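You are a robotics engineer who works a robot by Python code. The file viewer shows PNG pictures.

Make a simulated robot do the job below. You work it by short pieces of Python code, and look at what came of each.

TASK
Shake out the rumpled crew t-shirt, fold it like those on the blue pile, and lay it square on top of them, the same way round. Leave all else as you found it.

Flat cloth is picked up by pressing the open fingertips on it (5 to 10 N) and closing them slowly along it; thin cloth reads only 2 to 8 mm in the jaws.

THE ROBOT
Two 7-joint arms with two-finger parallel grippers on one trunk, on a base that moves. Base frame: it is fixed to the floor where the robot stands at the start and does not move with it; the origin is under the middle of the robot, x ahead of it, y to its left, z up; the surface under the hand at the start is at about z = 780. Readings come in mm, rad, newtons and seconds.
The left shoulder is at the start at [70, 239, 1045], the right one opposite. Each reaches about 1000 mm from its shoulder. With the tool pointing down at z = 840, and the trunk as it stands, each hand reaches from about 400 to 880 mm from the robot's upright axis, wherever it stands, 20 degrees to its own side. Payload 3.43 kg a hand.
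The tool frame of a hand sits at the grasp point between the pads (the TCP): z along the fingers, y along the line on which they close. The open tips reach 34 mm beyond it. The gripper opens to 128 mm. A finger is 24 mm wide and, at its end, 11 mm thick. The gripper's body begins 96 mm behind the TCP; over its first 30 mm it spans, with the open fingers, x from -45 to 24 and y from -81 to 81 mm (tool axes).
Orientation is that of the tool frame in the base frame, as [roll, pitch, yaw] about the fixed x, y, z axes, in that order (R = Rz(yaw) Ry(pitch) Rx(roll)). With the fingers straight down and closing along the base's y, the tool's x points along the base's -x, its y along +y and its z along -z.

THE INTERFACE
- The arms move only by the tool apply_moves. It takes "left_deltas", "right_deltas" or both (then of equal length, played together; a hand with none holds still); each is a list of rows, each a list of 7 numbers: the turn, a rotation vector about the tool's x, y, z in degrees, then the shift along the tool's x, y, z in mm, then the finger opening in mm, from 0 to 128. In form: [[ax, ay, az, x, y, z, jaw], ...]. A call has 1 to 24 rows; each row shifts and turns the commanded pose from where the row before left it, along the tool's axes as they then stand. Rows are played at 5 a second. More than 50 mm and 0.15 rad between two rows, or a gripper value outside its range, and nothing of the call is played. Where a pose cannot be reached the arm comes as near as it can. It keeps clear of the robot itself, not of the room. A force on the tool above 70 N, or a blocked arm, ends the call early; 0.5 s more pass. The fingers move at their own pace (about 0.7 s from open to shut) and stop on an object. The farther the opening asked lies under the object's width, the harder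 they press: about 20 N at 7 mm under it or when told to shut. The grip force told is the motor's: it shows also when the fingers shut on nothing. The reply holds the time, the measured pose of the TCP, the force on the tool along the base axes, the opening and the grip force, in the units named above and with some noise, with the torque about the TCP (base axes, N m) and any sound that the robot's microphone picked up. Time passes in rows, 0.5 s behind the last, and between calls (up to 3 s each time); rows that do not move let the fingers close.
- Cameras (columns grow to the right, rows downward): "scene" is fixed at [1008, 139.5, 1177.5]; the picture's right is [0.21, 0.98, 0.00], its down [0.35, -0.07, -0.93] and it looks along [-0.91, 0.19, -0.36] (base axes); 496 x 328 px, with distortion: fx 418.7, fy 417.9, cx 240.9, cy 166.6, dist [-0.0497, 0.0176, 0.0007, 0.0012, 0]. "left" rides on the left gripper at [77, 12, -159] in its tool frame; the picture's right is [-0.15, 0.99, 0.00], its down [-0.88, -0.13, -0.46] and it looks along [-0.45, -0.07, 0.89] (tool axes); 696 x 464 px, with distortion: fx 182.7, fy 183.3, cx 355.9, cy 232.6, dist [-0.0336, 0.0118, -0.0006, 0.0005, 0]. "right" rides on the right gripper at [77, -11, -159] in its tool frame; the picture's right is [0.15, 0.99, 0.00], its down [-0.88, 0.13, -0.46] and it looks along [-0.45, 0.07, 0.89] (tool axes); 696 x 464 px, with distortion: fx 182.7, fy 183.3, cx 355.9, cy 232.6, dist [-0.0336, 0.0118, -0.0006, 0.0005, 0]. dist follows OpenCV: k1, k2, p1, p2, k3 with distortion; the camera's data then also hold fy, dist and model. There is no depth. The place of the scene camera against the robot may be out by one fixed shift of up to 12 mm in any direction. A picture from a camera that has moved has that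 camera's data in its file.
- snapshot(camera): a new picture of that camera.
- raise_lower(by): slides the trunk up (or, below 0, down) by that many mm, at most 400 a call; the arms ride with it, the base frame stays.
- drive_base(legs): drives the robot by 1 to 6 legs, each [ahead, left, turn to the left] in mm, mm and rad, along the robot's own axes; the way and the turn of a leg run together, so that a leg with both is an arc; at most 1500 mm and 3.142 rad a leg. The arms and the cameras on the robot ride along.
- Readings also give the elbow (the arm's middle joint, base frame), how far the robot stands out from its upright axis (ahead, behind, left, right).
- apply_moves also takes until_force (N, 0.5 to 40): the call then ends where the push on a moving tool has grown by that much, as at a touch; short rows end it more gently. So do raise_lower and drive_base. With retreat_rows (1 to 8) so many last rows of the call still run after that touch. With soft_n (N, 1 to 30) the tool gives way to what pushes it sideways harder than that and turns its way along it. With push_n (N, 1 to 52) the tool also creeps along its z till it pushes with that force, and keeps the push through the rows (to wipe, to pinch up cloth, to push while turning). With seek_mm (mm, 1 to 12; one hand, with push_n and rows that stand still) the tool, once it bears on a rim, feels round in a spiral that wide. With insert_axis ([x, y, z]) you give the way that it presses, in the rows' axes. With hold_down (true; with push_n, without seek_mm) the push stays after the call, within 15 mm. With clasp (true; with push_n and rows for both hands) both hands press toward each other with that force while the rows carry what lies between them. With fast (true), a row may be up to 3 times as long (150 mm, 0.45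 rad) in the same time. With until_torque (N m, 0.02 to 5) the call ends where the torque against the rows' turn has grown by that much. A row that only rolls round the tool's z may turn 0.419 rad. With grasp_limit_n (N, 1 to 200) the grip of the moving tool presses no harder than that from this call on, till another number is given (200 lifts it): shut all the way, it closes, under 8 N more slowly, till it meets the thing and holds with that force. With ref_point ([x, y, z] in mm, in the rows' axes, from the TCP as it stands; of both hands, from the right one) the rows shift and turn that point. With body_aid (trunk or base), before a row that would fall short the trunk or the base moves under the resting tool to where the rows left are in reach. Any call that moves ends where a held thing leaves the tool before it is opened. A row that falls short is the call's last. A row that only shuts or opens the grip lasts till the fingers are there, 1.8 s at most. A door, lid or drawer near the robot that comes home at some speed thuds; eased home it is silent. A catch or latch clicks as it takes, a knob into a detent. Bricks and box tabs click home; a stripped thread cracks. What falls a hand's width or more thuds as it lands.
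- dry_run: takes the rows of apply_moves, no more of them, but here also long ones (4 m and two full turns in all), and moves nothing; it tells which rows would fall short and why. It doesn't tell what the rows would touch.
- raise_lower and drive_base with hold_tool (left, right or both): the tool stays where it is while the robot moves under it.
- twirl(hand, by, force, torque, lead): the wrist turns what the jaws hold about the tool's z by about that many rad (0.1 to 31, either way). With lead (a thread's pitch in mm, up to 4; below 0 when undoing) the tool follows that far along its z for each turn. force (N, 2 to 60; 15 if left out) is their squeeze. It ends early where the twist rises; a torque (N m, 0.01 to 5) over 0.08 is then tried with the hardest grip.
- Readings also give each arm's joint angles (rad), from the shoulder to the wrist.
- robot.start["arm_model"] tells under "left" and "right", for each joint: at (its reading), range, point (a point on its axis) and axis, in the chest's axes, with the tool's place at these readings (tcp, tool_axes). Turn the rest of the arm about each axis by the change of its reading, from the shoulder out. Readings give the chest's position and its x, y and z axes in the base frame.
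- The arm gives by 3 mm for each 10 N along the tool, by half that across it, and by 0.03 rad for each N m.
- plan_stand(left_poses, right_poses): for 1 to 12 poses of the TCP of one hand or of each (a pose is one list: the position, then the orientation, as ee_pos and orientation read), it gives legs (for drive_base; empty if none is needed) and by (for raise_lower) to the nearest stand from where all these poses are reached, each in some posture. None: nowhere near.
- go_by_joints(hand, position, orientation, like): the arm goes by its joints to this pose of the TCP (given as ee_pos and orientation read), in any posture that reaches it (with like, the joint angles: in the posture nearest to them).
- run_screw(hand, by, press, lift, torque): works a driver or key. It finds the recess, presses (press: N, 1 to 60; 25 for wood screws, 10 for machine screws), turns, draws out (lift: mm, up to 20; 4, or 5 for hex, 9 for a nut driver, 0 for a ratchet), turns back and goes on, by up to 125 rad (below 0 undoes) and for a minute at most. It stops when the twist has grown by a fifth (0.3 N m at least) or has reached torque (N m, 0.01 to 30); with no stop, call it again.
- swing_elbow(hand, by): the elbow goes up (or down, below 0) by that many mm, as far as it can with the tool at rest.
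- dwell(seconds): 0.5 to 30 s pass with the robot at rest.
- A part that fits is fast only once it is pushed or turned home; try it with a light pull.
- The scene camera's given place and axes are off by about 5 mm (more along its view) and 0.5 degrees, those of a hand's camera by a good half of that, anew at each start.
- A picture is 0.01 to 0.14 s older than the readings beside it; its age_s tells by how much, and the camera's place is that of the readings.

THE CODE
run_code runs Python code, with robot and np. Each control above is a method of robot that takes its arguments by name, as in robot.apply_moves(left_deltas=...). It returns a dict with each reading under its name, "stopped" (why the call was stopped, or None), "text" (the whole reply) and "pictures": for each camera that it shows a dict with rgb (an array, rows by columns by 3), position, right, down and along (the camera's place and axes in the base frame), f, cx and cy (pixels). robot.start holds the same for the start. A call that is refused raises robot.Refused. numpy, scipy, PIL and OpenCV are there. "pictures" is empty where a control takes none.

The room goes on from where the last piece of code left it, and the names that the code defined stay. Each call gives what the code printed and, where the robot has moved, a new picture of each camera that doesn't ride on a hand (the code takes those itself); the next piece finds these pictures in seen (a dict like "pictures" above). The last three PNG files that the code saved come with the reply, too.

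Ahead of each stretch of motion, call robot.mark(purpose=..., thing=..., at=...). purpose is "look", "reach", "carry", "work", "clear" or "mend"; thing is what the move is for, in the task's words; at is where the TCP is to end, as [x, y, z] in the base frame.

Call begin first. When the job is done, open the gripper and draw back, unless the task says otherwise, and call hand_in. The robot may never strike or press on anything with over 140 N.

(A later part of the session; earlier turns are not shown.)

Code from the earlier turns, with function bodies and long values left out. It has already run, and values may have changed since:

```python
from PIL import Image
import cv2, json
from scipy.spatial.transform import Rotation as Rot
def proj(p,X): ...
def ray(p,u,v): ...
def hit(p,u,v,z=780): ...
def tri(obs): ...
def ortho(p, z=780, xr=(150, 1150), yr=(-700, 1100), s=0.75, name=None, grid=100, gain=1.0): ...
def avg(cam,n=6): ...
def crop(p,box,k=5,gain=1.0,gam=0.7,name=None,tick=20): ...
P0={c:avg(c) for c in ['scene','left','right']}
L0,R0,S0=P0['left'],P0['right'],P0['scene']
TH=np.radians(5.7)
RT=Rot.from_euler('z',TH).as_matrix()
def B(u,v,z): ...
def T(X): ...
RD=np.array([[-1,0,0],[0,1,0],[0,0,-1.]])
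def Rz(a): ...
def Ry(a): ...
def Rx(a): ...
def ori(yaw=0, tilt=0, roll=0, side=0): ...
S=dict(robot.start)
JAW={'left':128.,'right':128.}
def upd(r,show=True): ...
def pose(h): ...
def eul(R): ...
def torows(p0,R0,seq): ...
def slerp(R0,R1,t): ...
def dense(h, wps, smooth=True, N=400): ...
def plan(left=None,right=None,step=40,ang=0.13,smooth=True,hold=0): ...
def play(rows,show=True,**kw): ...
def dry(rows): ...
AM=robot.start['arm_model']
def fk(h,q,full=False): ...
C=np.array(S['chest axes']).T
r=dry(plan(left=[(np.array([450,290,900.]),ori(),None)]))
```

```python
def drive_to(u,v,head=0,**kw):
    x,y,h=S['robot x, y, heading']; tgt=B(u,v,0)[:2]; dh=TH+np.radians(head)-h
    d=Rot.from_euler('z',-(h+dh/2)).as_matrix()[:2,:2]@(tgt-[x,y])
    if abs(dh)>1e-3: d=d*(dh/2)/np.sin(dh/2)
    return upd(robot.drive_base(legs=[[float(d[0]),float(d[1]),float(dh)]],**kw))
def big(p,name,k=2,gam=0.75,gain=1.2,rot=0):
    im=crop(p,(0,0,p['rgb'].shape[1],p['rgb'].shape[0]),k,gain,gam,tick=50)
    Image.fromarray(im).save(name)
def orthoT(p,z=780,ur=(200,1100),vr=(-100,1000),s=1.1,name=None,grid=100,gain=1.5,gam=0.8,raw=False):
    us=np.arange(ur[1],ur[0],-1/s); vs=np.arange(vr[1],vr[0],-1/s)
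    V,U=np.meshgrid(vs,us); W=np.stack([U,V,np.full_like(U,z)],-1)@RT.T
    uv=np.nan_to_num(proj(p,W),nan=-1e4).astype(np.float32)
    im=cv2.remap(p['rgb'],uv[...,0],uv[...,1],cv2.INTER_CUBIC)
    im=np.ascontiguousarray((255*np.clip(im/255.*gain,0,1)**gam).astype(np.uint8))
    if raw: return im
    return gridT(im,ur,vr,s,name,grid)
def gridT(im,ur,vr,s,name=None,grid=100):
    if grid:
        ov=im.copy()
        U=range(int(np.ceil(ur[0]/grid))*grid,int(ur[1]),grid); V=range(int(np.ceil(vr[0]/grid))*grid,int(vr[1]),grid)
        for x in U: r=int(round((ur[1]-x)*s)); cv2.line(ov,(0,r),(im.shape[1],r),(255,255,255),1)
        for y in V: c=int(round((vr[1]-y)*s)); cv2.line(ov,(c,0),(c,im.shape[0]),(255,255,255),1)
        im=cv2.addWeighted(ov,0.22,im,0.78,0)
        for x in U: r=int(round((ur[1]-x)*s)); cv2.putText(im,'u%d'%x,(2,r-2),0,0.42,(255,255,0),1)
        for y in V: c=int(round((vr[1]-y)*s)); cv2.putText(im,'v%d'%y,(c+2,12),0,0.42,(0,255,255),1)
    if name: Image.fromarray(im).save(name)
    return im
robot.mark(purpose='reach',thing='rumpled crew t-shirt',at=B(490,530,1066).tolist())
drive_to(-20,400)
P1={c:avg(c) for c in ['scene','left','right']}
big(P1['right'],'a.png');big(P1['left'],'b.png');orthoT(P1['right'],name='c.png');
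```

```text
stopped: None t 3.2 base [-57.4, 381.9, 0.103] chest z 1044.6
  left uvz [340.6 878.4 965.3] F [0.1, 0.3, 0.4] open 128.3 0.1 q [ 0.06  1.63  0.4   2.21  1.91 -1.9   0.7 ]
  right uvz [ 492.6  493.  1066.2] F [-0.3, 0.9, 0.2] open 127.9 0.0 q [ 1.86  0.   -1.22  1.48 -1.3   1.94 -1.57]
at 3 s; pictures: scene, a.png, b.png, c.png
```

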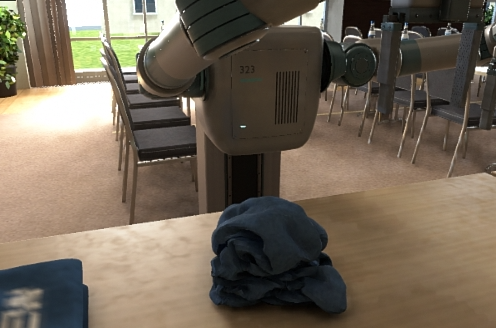

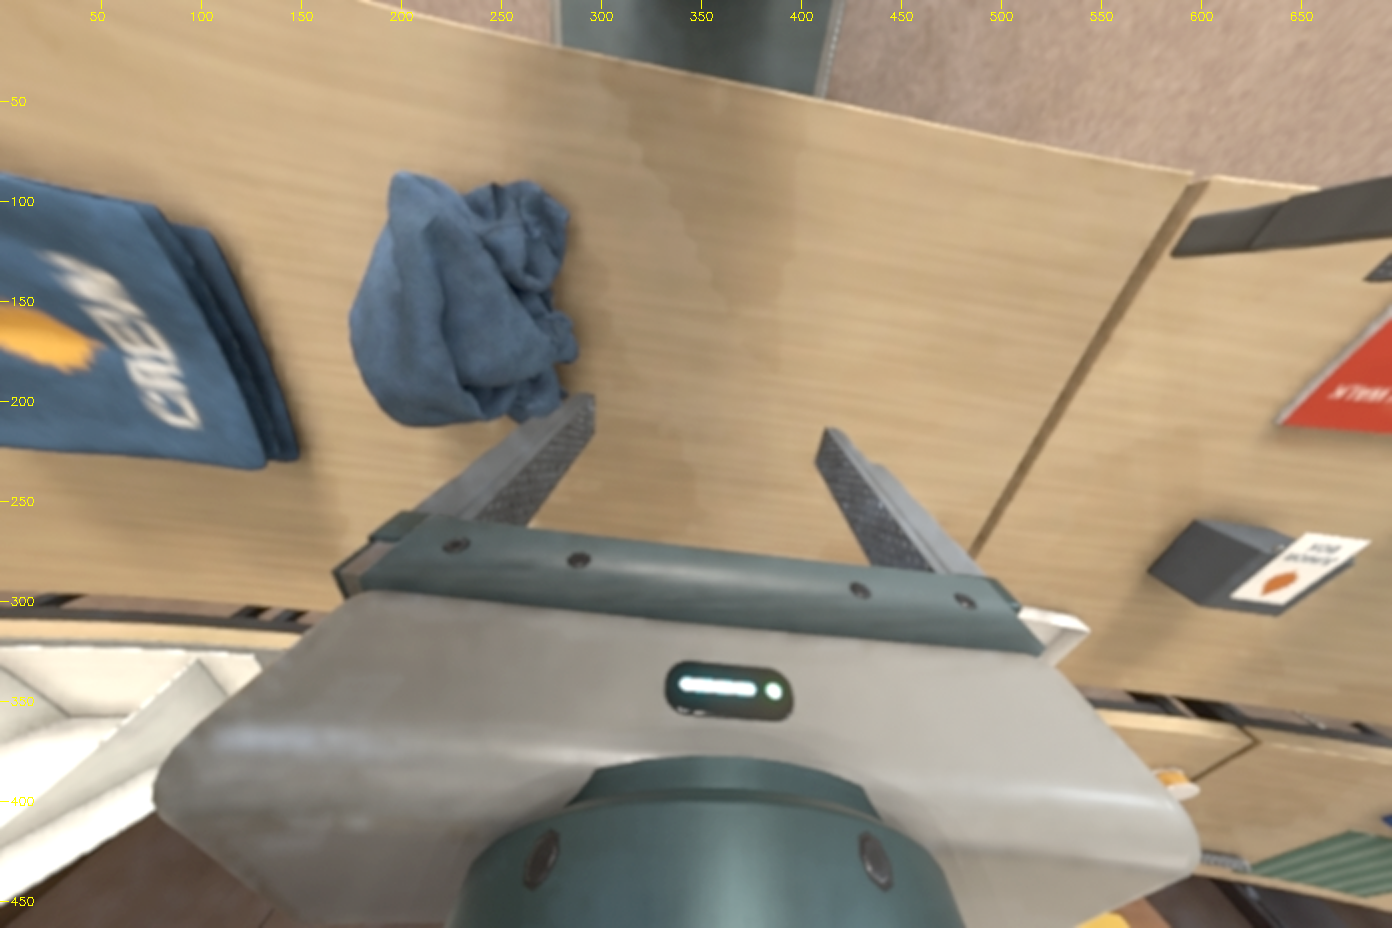

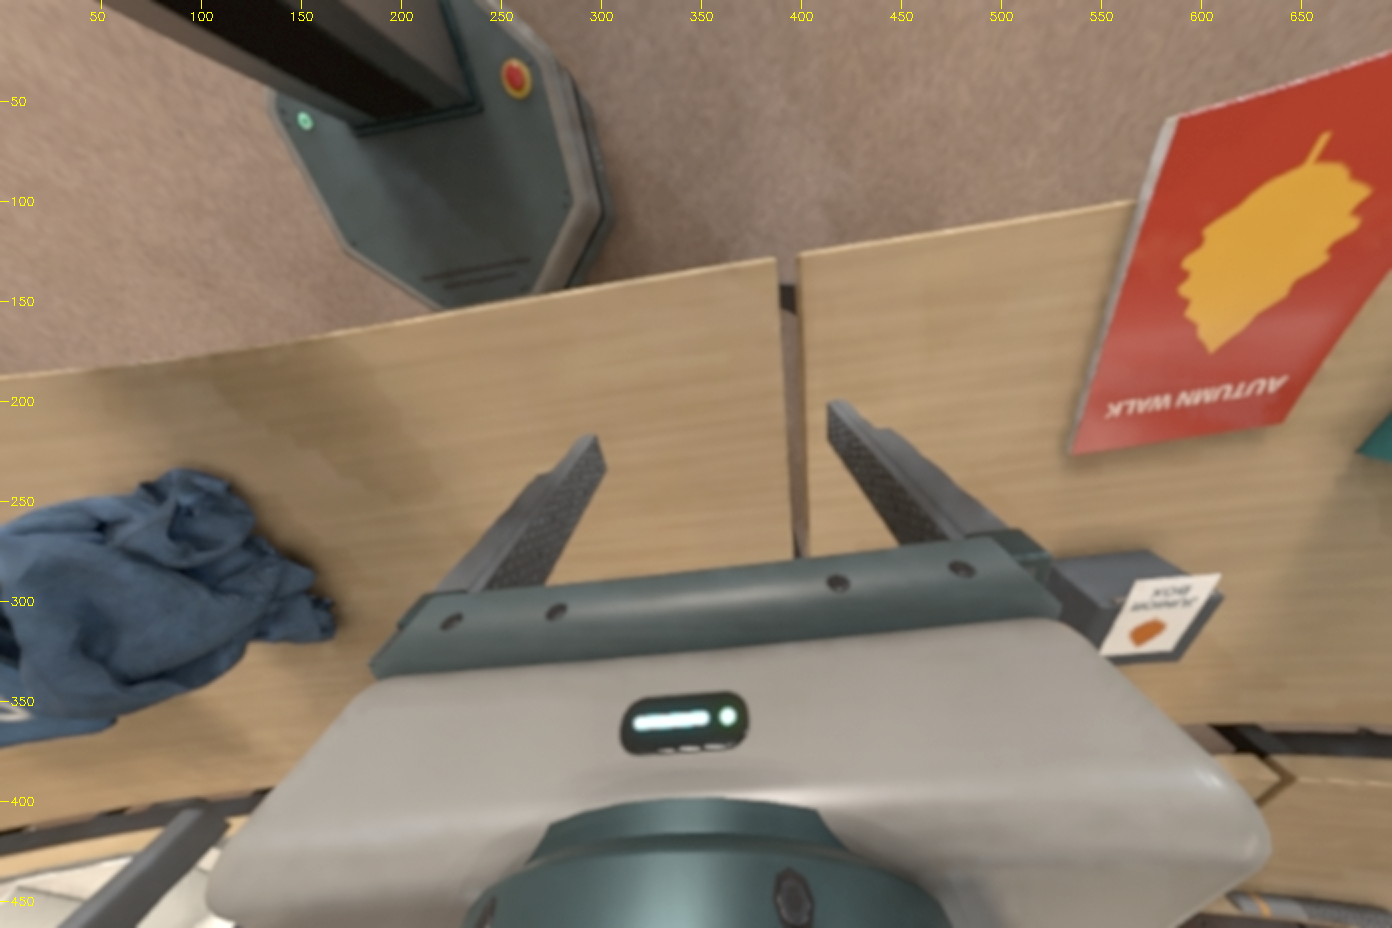

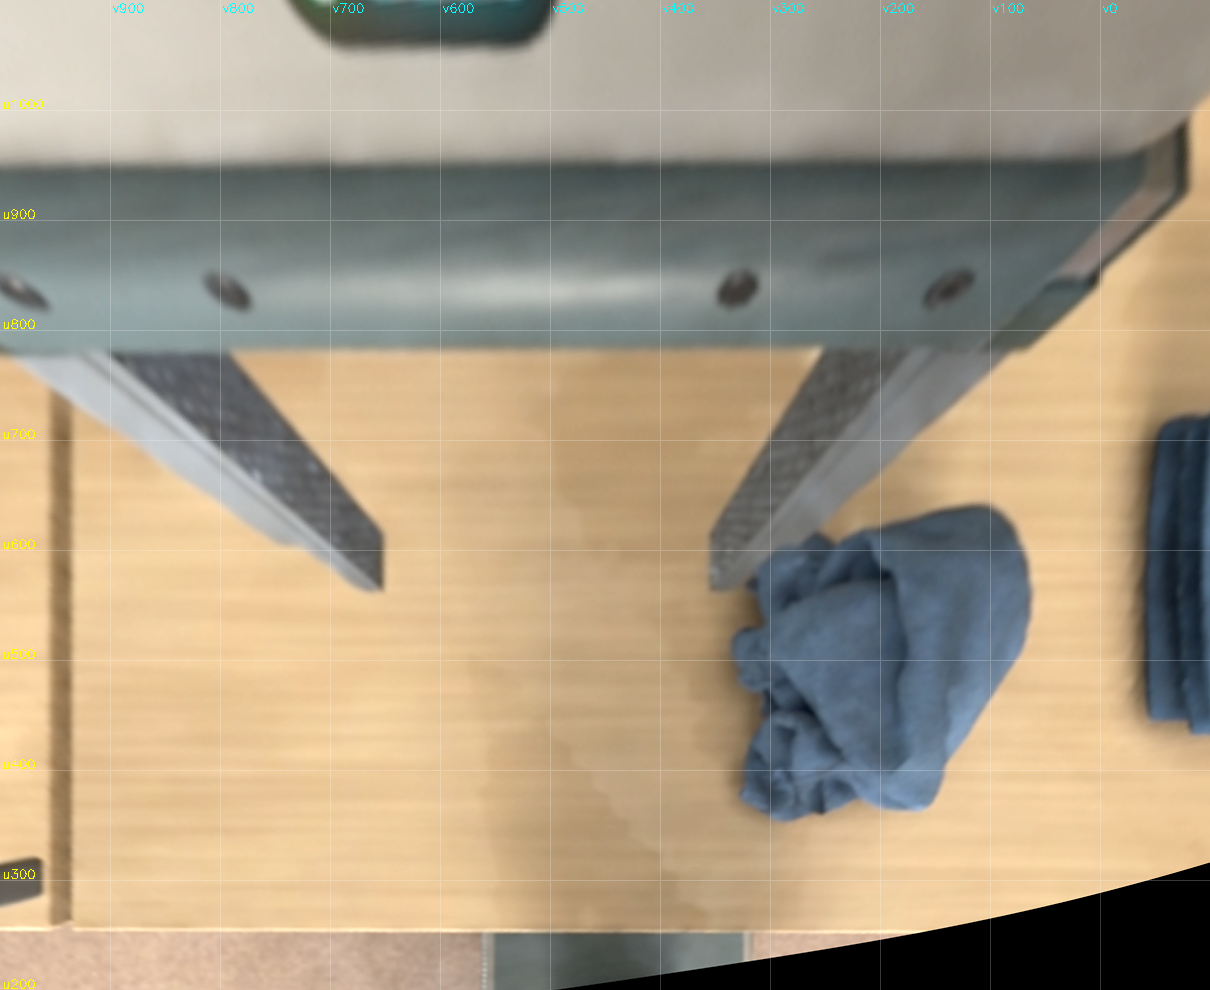

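```python
def woodmask(p):
    a=p['rgb'].astype(float); return (a[...,0]-a[...,2])/(a.sum(-1)+20)>0.06
def carve(ps,ur,vr,zr,st=5):
    U,V,Z=np.meshgrid(np.arange(*ur,st),np.arange(*vr,st),np.arange(*zr,st),indexing='ij')
    W=np.stack([U,V,Z],-1)@RT.T; keep=np.ones(U.shape,bool)
    for p in ps:
        m=woodmask(p); uv=np.nan_to_num(proj(p,W),nan=-9).round().astype(int)
        ok=(uv[...,0]>=0)&(uv[...,0]<m.shape[1])&(uv[...,1]>=0)&(uv[...,1]<m.shape[0])
        keep&=~(ok&m[np.clip(uv[...,1],0,m.shape[0]-1),np.clip(uv[...,0],0,m.shape[1]-1)])
    return U,V,Z,keep
U,V,Z,k=carve([P0['scene'],P0['left'],P0['right'],P1['left'],P1['right']],(340,640),(120,360),(780,960))
H=np.where(k,Z,0).max(-1)
np.set_printoptions(linewidth=200,suppress=True)
print('   ',V[0,::-4,0])
for i in range(H.shape[0]-1,-1,-4): print(U[i,0,0],H[i,::-4])
a=crop(P1['right'],(160,70,310,230),5,1.5); b=crop(P1['left'],(0,220,180,380),5,1.6)
Image.fromarray(np.hstack([a,b])).save('a.png')
```

```text
[355 335 315 295 275 255 235 215 195 175 155 135]
635 [0 0 0 0 0 0 0 0 0 0 0 0]
615 [  0   0   0 795   0   0   0 780   0   0   0   0]
595 [  0   0 810 820 815 810 810   0 865   0   0   0]
575 [  0   0 830 830 830 885 890 900   0 880   0   0]
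555 [  0   0 835 875 895 915 925 925 910 835   0   0]
535 [  0   0 845 875 905 925 935 935 915 895 875   0]
515 [  0 835 860 885 910 920 925 925 920 895 875   0]
495 [  0 840 865 895 905 910 915 915 910 890   0   0]
475 [  0 820 855 885 895 905 905 905 895 875   0   0]
455 [  0   0 825 855 890 895 895 895 885 850   0   0]
435 [  0   0 815 845 875 885 885 880 870 830   0   0]
415 [  0   0 820 850 875 875 875 870 850   0   0   0]
395 [  0   0 805 840 865 865 865 855 825   0   0   0]
375 [  0   0 805 830 850 825 850 840 805   0   0   0]
355 [  0   0   0 790   0   0   0   0   0   0   0   0]
at 3 s; pictures: a.png
```

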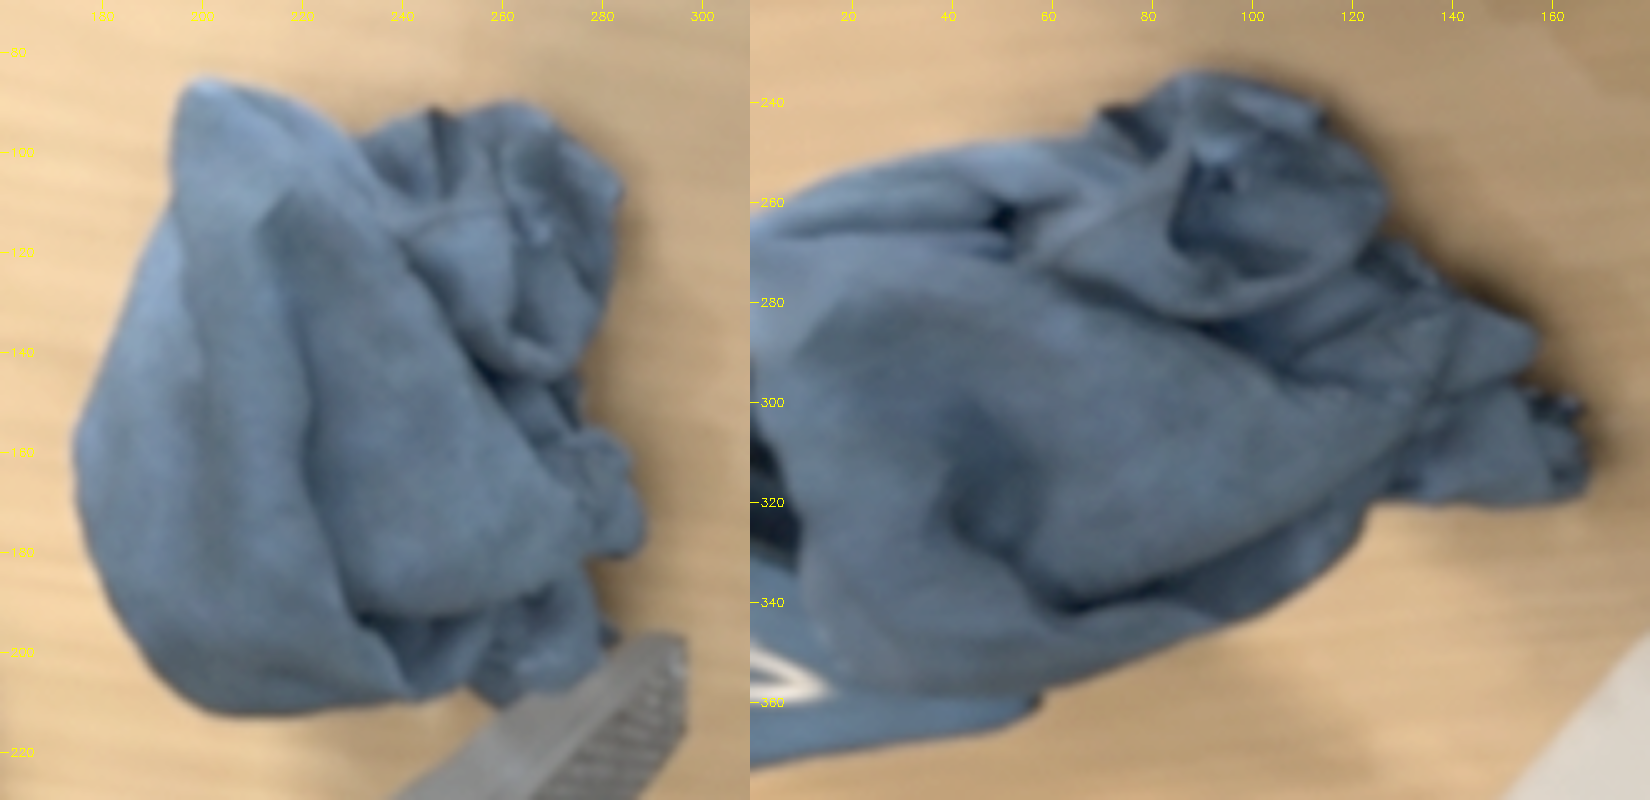

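```python
g=B(548,215,905)
robot.mark(purpose='reach',thing='rumpled crew t-shirt',at=g.tolist())
rows=plan(right=[(B(540,260,1010),ori(),95),(B(548,215,965),ori(),90),(g,ori(),90)],step=35)
dry(rows)
play(rows)
pg=avg('right',2); big(pg,'a.png')
```

```text
dry(12 rows): every row is in reach
stopped: None t 7.0 base [-57.4, 381.9, 0.103] chest z 1044.1
  left uvz [340.7 878.5 965.1] F [0.0, -0.6, -0.9] open 128.3 0.1 q [ 0.07  1.62  0.4   2.21  1.91 -1.91  0.7 ]
  right uvz [549.  216.2 904.5] F [-0.2, -0.1, 0.8] open 89.9 0.2 q [ 1.75  0.67 -1.54  1.88 -1.4   1.66 -1.91]
at 7 s; pictures: scene, a.png
```

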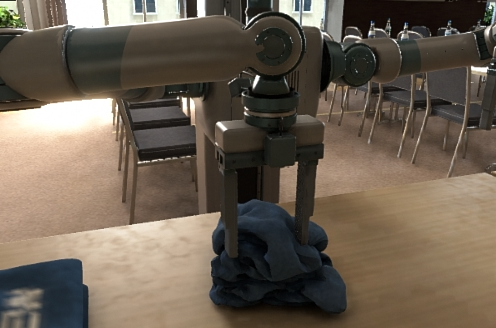

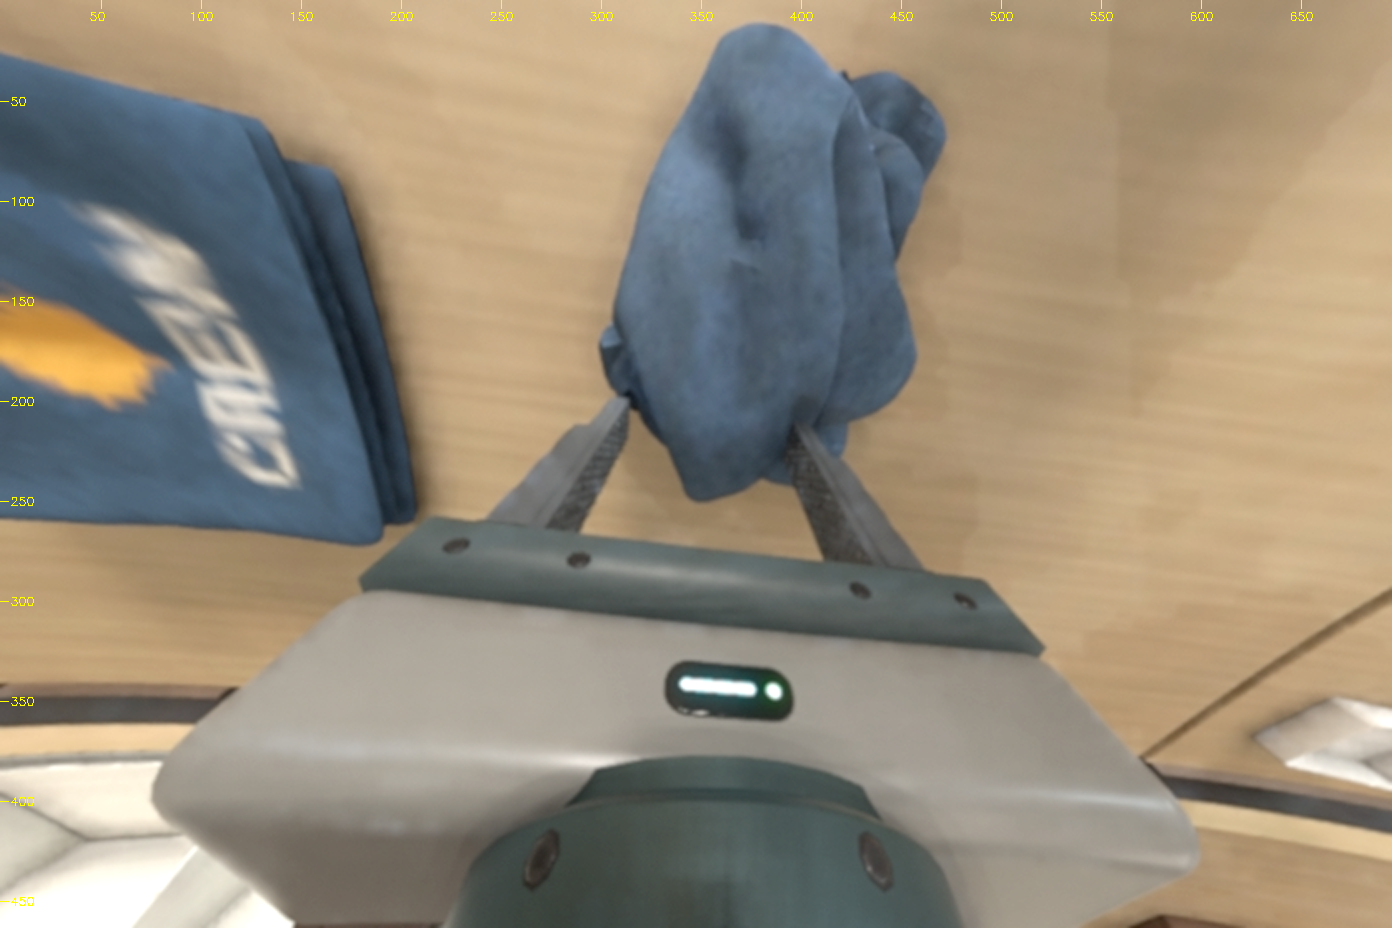

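```python
rows={'right':[[0,0,0,0,0,5,70],[0,0,0,0,0,4,50],[0,0,0,0,0,0,30],[0,0,0,0,0,0,12],[0,0,0,0,0,0,0],[0,0,0,0,0,0,0]]}
play(rows)
if S['right_opening']>0.8:
    robot.mark(purpose='work',thing='rumpled crew t-shirt (lift to shake out)',at=(pose('right')[0]+[0,0,400]).tolist())
    upd(robot.raise_lower(by=400))
    P2={c:avg(c,3) for c in ['scene','left','right']}
    big(P2['right'],'a.png');big(P2['left'],'b.png')
```

```text
stopped: None t 9.7 base [-57.4, 381.9, 0.103] chest z 1044.1
  left uvz [340.7 878.6 965.1] F [-0.6, -0.7, -0.5] open 128.3 0.0 q [ 0.07  1.62  0.4   2.21  1.91 -1.91  0.7 ]
  right uvz [548.2 214.9 896.2] F [-0.1, 0.8, -0.2] open 7.8 12.8 q [ 1.73  0.67 -1.55  1.88 -1.41  1.65 -1.91]
stopped: None t 15.4 base [-57.4, 381.9, 0.103] chest z 1445.5
  left uvz [ 341.7  878.5 1366.5] F [0.2, -0.2, 0.1] open 128.3 0.0 q [ 0.06  1.62  0.41  2.21  1.9  -1.91  0.7 ]
  right uvz [ 548.8  213.3 1296.4] F [0.0, -0.5, -1.2] open 7.5 12.2 q [ 1.74  0.67 -1.56  1.89 -1.41  1.64 -1.91]
at 16 s; pictures: scene, a.png, b.png
```

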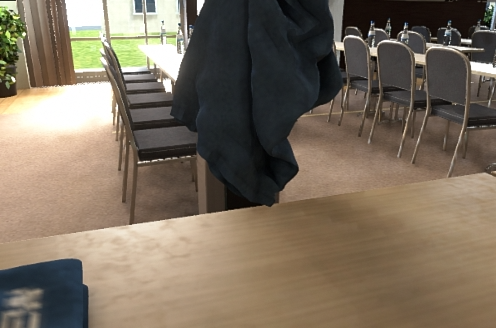

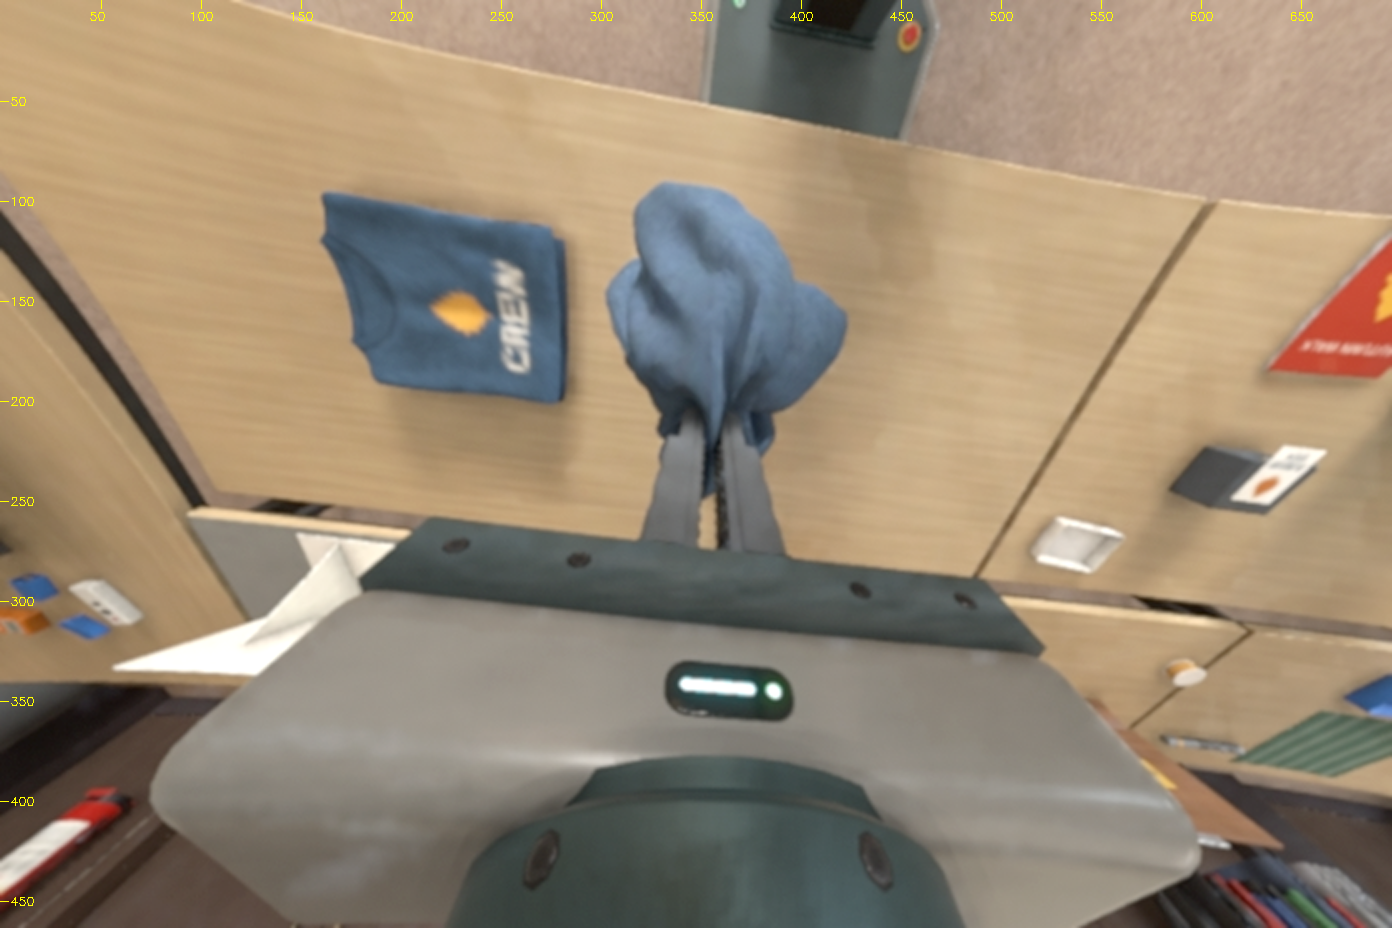

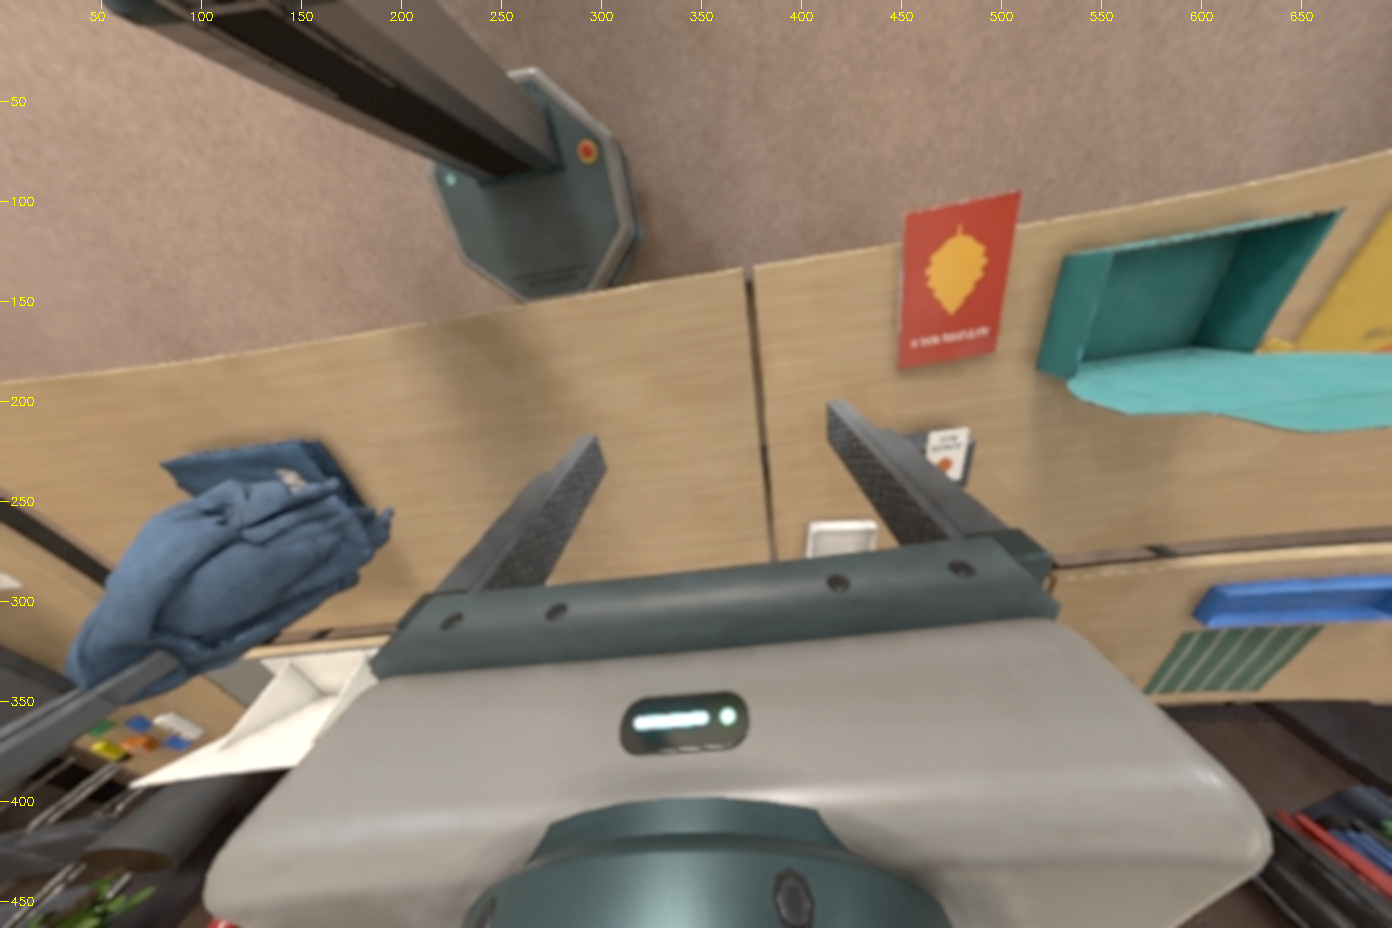

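```python
def virt(p,ctr,half=(300,300),s=1.5,gain=1.6,gam=0.75,name=None):
    # upright view through a vertical plane at ctr (table frame) that faces the camera
    c=B(*ctr); n=c-p['position']; n[2]=0; n/=np.linalg.norm(n); r=np.cross(n,[0,0,1.])
    a=np.arange(-half[0],half[0],1/s); b=np.arange(half[1],-half[1],-1/s)
    A,Bz=np.meshgrid(a,b); W=c+A[...,None]*r+Bz[...,None]*np.array([0,0,1.])
    uv=np.nan_to_num(proj(p,W),nan=-1e4).astype(np.float32)
    im=cv2.remap(p['rgb'],uv[...,0],uv[...,1],cv2.INTER_CUBIC)
    im=np.ascontiguousarray((255*np.clip(im/255.*gain,0,1)**gam).astype(np.uint8))
    if name: Image.fromarray(im).save(name)
    def back(x,y):
        return proj(p,c+(x/s-half[0])*r+(half[1]-y/s)*np.array([0,0,1.]))
    return im,back
crop(P2['scene'],(150,0,370,220),5,3.0,name='a.png')
virt(P2['left'],(548,213,1120),(250,250),2,name='b.png');
print(T(tri([(P2['scene'],270,205),(P2['left'],192,256)])[0]))
```

```text
[566.92054142 212.43304896 946.3809165 ]
at 16 s; pictures: a.png, b.png
```

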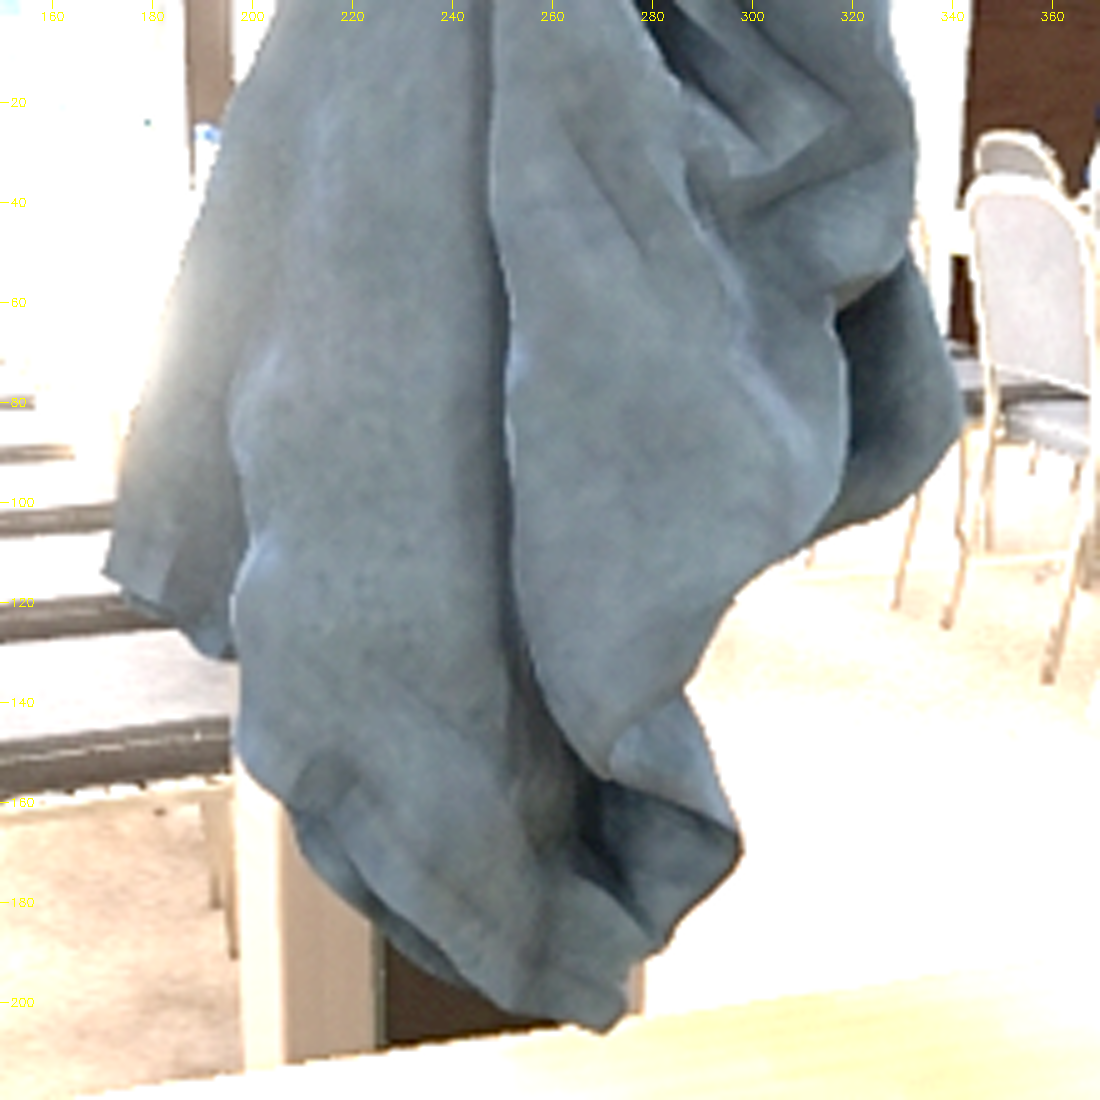

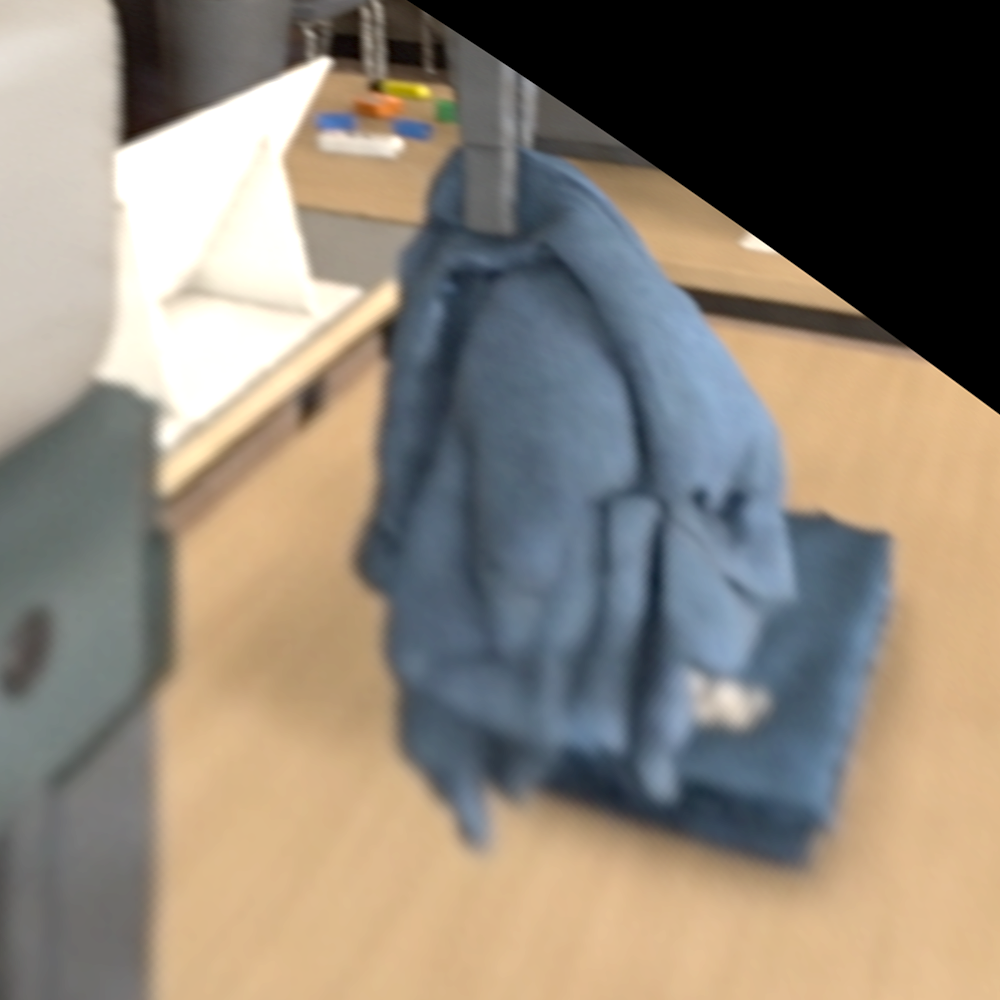

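```python
RL=ori(-65,70); d=T(RL[:,2]); pre=np.array([579,329,1115])-220*d
rows=plan(left=[(B(*pre),RL,100)],right=[(B(560,330,1440),ori(),0)])
r=dry(rows)
if r.get('every row is in reach') or 'every row is in reach' in r['text']:
    robot.mark(purpose='reach',thing='hem of the t-shirt',at=B(*pre).tolist())
    play(rows)
    P3={c:avg(c,3) for c in ['scene','left']}
    crop(P3['scene'],(220,0,496,200),4,3.0,name='a.png'); big(P3['left'],'b.png')
```

```text
dry(14 rows): every row is in reach
stopped: None t 21.3 base [-57.4, 381.9, 0.103] chest z 1444.6
  left uvz [ 490.3  512.1 1189.6] F [-0.3, -0.2, 0.0] open 100.5 0.0 q [-1.15  2.42  0.32  2.27 -1.33 -0.67  2.7 ]
  right uvz [ 556.9  330.3 1441.8] F [0.5, 0.2, -1.4] open 7.5 12.2 q [ 1.96  0.38 -1.5   1.61 -1.2   1.76 -1.86]
at 21 s; pictures: scene, a.png, b.png
```

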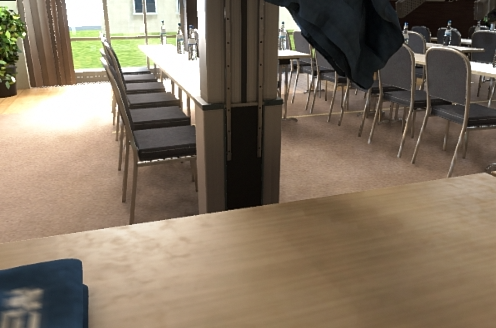

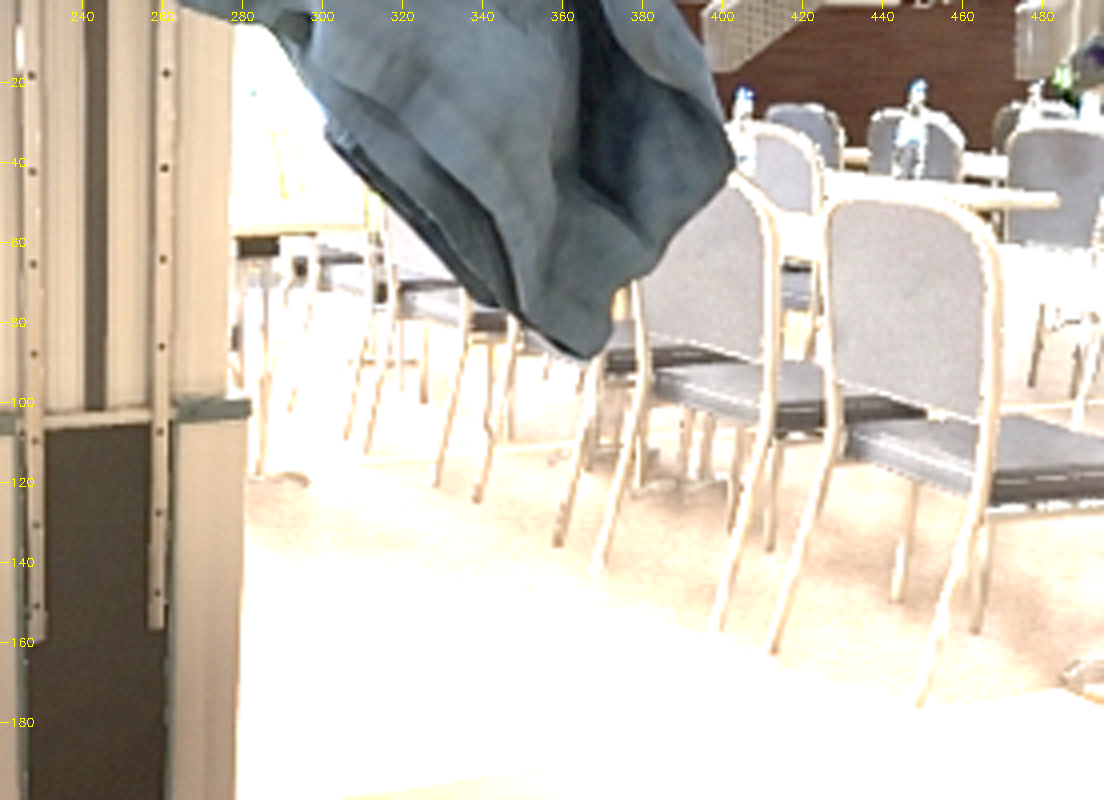

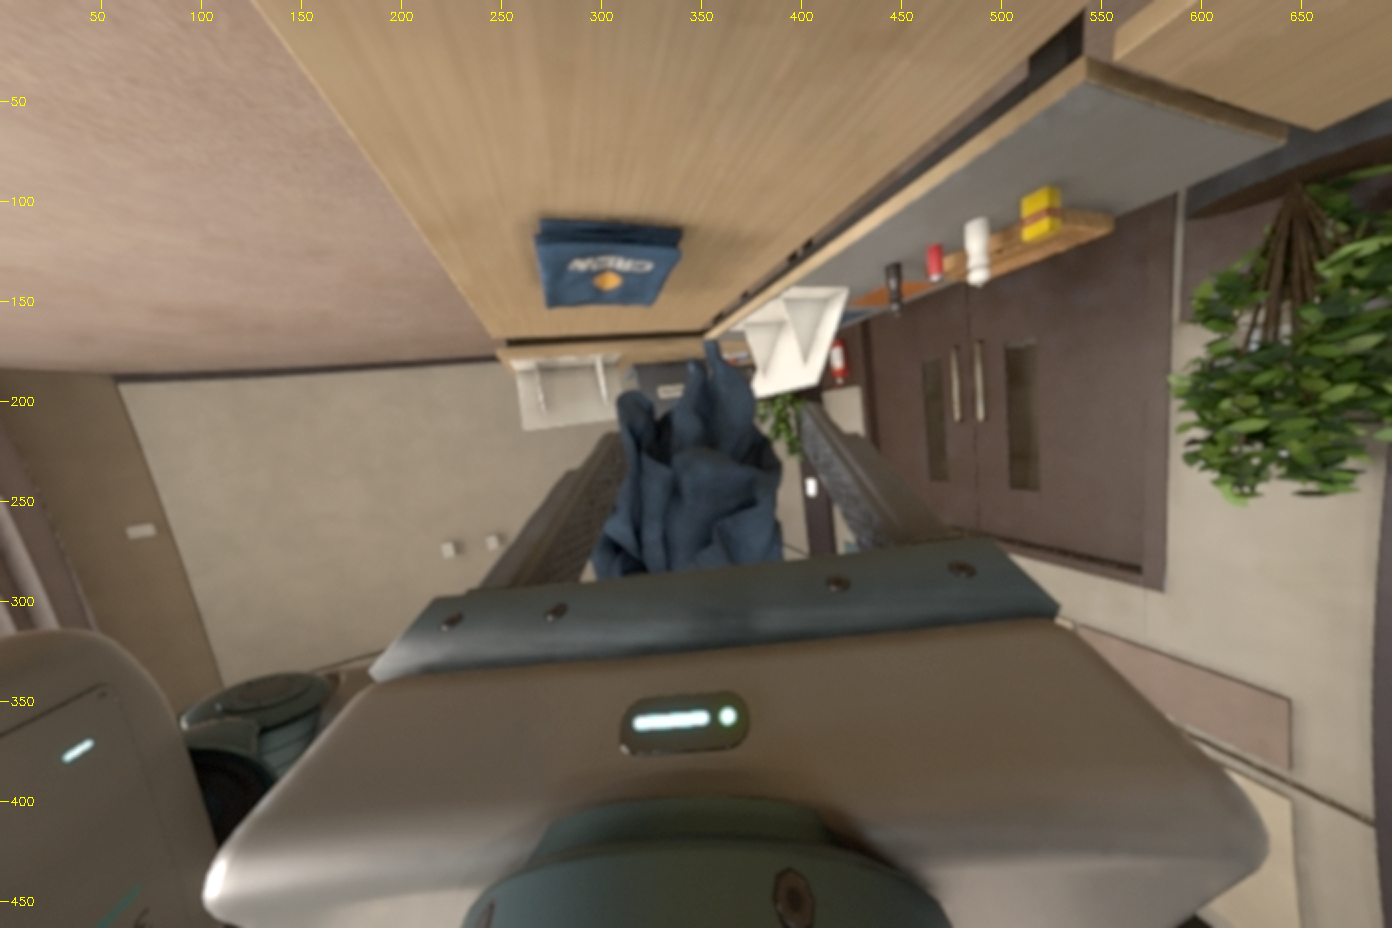

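```python
X,e=tri([(P3['scene'],366,88),(P3['left'],355,170)]); print(T(X),e)
X2,e=tri([(P3['scene'],403,40),(P3['left'],352,226)]); print(T(X2),e)
a=crop(P3['left'],(280,150,420,300),6,2.0); Image.fromarray(a[::-1,::-1]).save('a.png')
gp=T(X)+[0,0,28]
rows=plan(left=[(B(*gp),RL,60)]); dry(rows)
for RR in (ori(-65,70),ori(-40,70),ori(-30,90),ori(0,60),ori(0,0)):
    dry(plan(left=[(B(*gp),RL,60),(B(560,480,1400),slerp(RL,RR,.5),0),(B(560,450,1700),RR,0)],right=[(None,),(B(500,100,1400),ori()),(B(500,50,1300),ori())]))
```

```text
[ 577.63019382  336.09482765 1089.19874753] [array([-2.1, -3.8]), array([ 1.1, -2.6])]
[ 514.16953972  437.27213664 1164.11080268] [array([  3.9, -21.8]), array([ -3.1, -20.7])]
dry(6 rows): left hand would fall short: row 1, 2, 3, 4, 5, 6 (row 1: joint 1, 2 at its end (1 is at the shoulder); short by 11.0 mm and 0.0 rad; another posture of the arm reaches the last pose; with body_aid the robot looks for a place from which the rows are in reach)
dry(23 rows): left hand would fall short: row 1, 2, 3, 4, 5, 6, 7, 8, 9, 10 (row 1: joint 1, 2 at its end (1 is at the shoulder); short by 37.0 mm and 0.0 rad; another posture of the arm reaches the last pose; with body_aid the robot looks for a place from which the rows are in reach)
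dry(23 rows): left hand would fall short: row 1, 2, 3, 4, 5, 6, 7, 8, 9, 10 (row 1: joint 1, 2 at its end (1 is at the shoulder); short by 37.0 mm and 0.0 rad; another posture of the arm reaches the last pose; with body_aid the robot looks for a place from which the rows are in reach)
dry(23 rows): left hand would fall short: row 1, 2, 3, 4, 5, 6, 7, 8, 9, 10, 11 (row 1: joint 1, 2 at its end (1 is at the shoulder); short by 37.0 mm and 0.0 rad; another posture of the arm reaches the last pose; with body_aid the robot looks for a place from which the rows are in reach)
dry(23 rows): left hand would fall short: row 1, 2, 3, 4, 5, 6, 7, 8, 9, 10, 21, 22, 23 (row 1: joint 1, 2 at its end (1 is at the shoulder); short by 37.0 mm and 0.0 rad; another posture of the arm reaches the last pose; with body_aid the robot looks for a place from which the rows are in reach)
dry(23 rows): left hand would fall short: row 1, 2, 3, 4, 5, 6, 7, 8, 9, 10, 19, 20, 21, 22, 23 (row 1: joint 1, 2 at its end (1 is at the shoulder); short by 37.0 mm and 0.0 rad; another posture of the arm reaches the last pose; with body_aid the robot looks for a place from which the rows are in reach)
at 23 s; pictures: scene, a.png
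```

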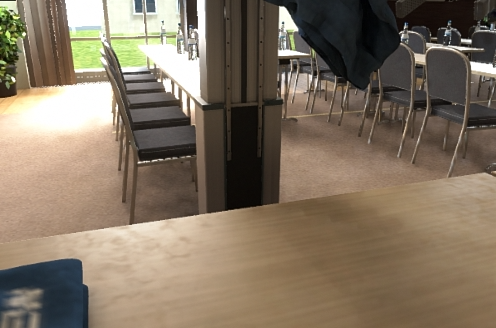

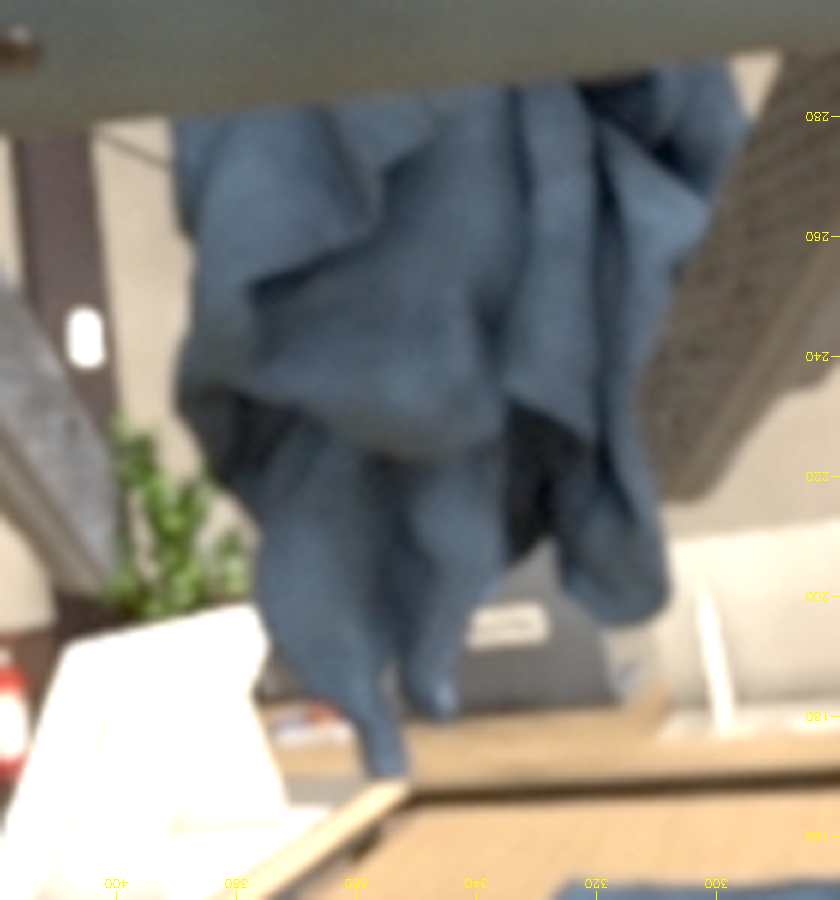

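```python
from scipy.optimize import least_squares
def chest():
    return np.array(S['chest position'],float),np.array(S['chest axes']).T
def ik(h,p,R,q0,cp=None,CR=None,w=0.02,qref=None):
    if cp is None: cp,CR=chest()
    pl=CR.T@(p-cp);Rl=CR.T@R; rg=np.array(AM[h]['range']); qr=np.array(q0 if qref is None else qref)
    def f(q):
        a,b=fk(h,q); return np.r_[(a-pl)/100,Rot.from_matrix(Rl.T@b).as_rotvec()*2,w*(q-qr)]
    s=least_squares(f,np.clip(q0,rg[:,0]+.011,rg[:,1]-.011),bounds=(rg[:,0]+.01,rg[:,1]-.01))
    return s.x,np.linalg.norm(s.fun[:3])*100,np.linalg.norm(s.fun[3:6])/2
lp=T(pose('left')[0]); low=T(X)
lt=lp+np.array([-10,5,-10]); dv=lt-(low+[0,0,28])+T(RL[:,2])*8
rp=T(pose('right')[0]); print(dv,rp+dv)
for RR in (ori(-65,70),ori(-40,70),ori(-30,90),ori(-30,45),ori(0,0)):
    dry(plan(left=[(B(*lt),RL,60),(B(500,540,1400),slerp(RL,RR,.5),0),(B(540,480,1700),RR,0)],right=[(B(*(rp+dv)),),(B(480,200,1450),ori()),(B(480,100,1300),ori())]))
for q0 in ([1.2,0.7,-0.9,1.6,-1,0.5,-1.5],[1.2,0.7,-0.9,1.6,1,-0.5,0]):
    q,e1,e2=ik('left',B(*gp),RL,q0); print(q.round(2),e1,e2)
    cp,CR=chest(); qa=np.array(S['left_joint angles'])
    print([T(CR@fk('left',qa+(q-qa)*t)[0]+cp).round() for t in np.linspace(0,1,7)])
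```

```text
[-94.16364337 174.22876051  59.66509133] [ 462.69760915  504.55471383 1501.46509133]
dry(23 rows): every row is in reach
dry(23 rows): every row is in reach
dry(23 rows): left hand would fall short: row 14, 15, 16, 17, 18, 19, 20 (row 14: joint 4 at its end (1 is at the shoulder); short by 33.0 mm and 0.052 rad; another posture of the arm reaches the last pose; with body_aid the robot looks for a place from which the rows are in reach)
dry(23 rows): every row is in reach
dry(23 rows): left hand would fall short: row 20, 21, 22, 23 (row 20: joint 2 at its end (1 is at the shoulder); short by 12.0 mm and 0.035 rad; another posture of the arm reaches the last pose; with body_aid the robot looks for a place from which the rows are in reach)
[ 0.93  0.61 -1.4   1.9  -2.47  0.33 -2.78] 0.015269215221467791 0.00021372560270619274
[array([ 488.,  511., 1192.]), array([ 521.,  677., 1217.]), array([ 508.,  780., 1198.]), array([ 502.,  781., 1138.]), array([ 530.,  679., 1084.]), array([ 567.,  512., 1080.]), array([ 578.,  336., 1117.])]
[ 0.75  0.56 -1.15  1.9   0.89 -0.47  0.01] 0.007791975959871062 7.226547747358491e-05
[array([ 488.,  511., 1192.]), array([ 573.,  727., 1222.]), array([ 559.,  887., 1199.]), array([ 533.,  914., 1110.]), array([ 554.,  793., 1029.]), array([ 592.,  574., 1031.]), array([ 578.,  336., 1117.])]
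at 23 s; pictures: scene
```

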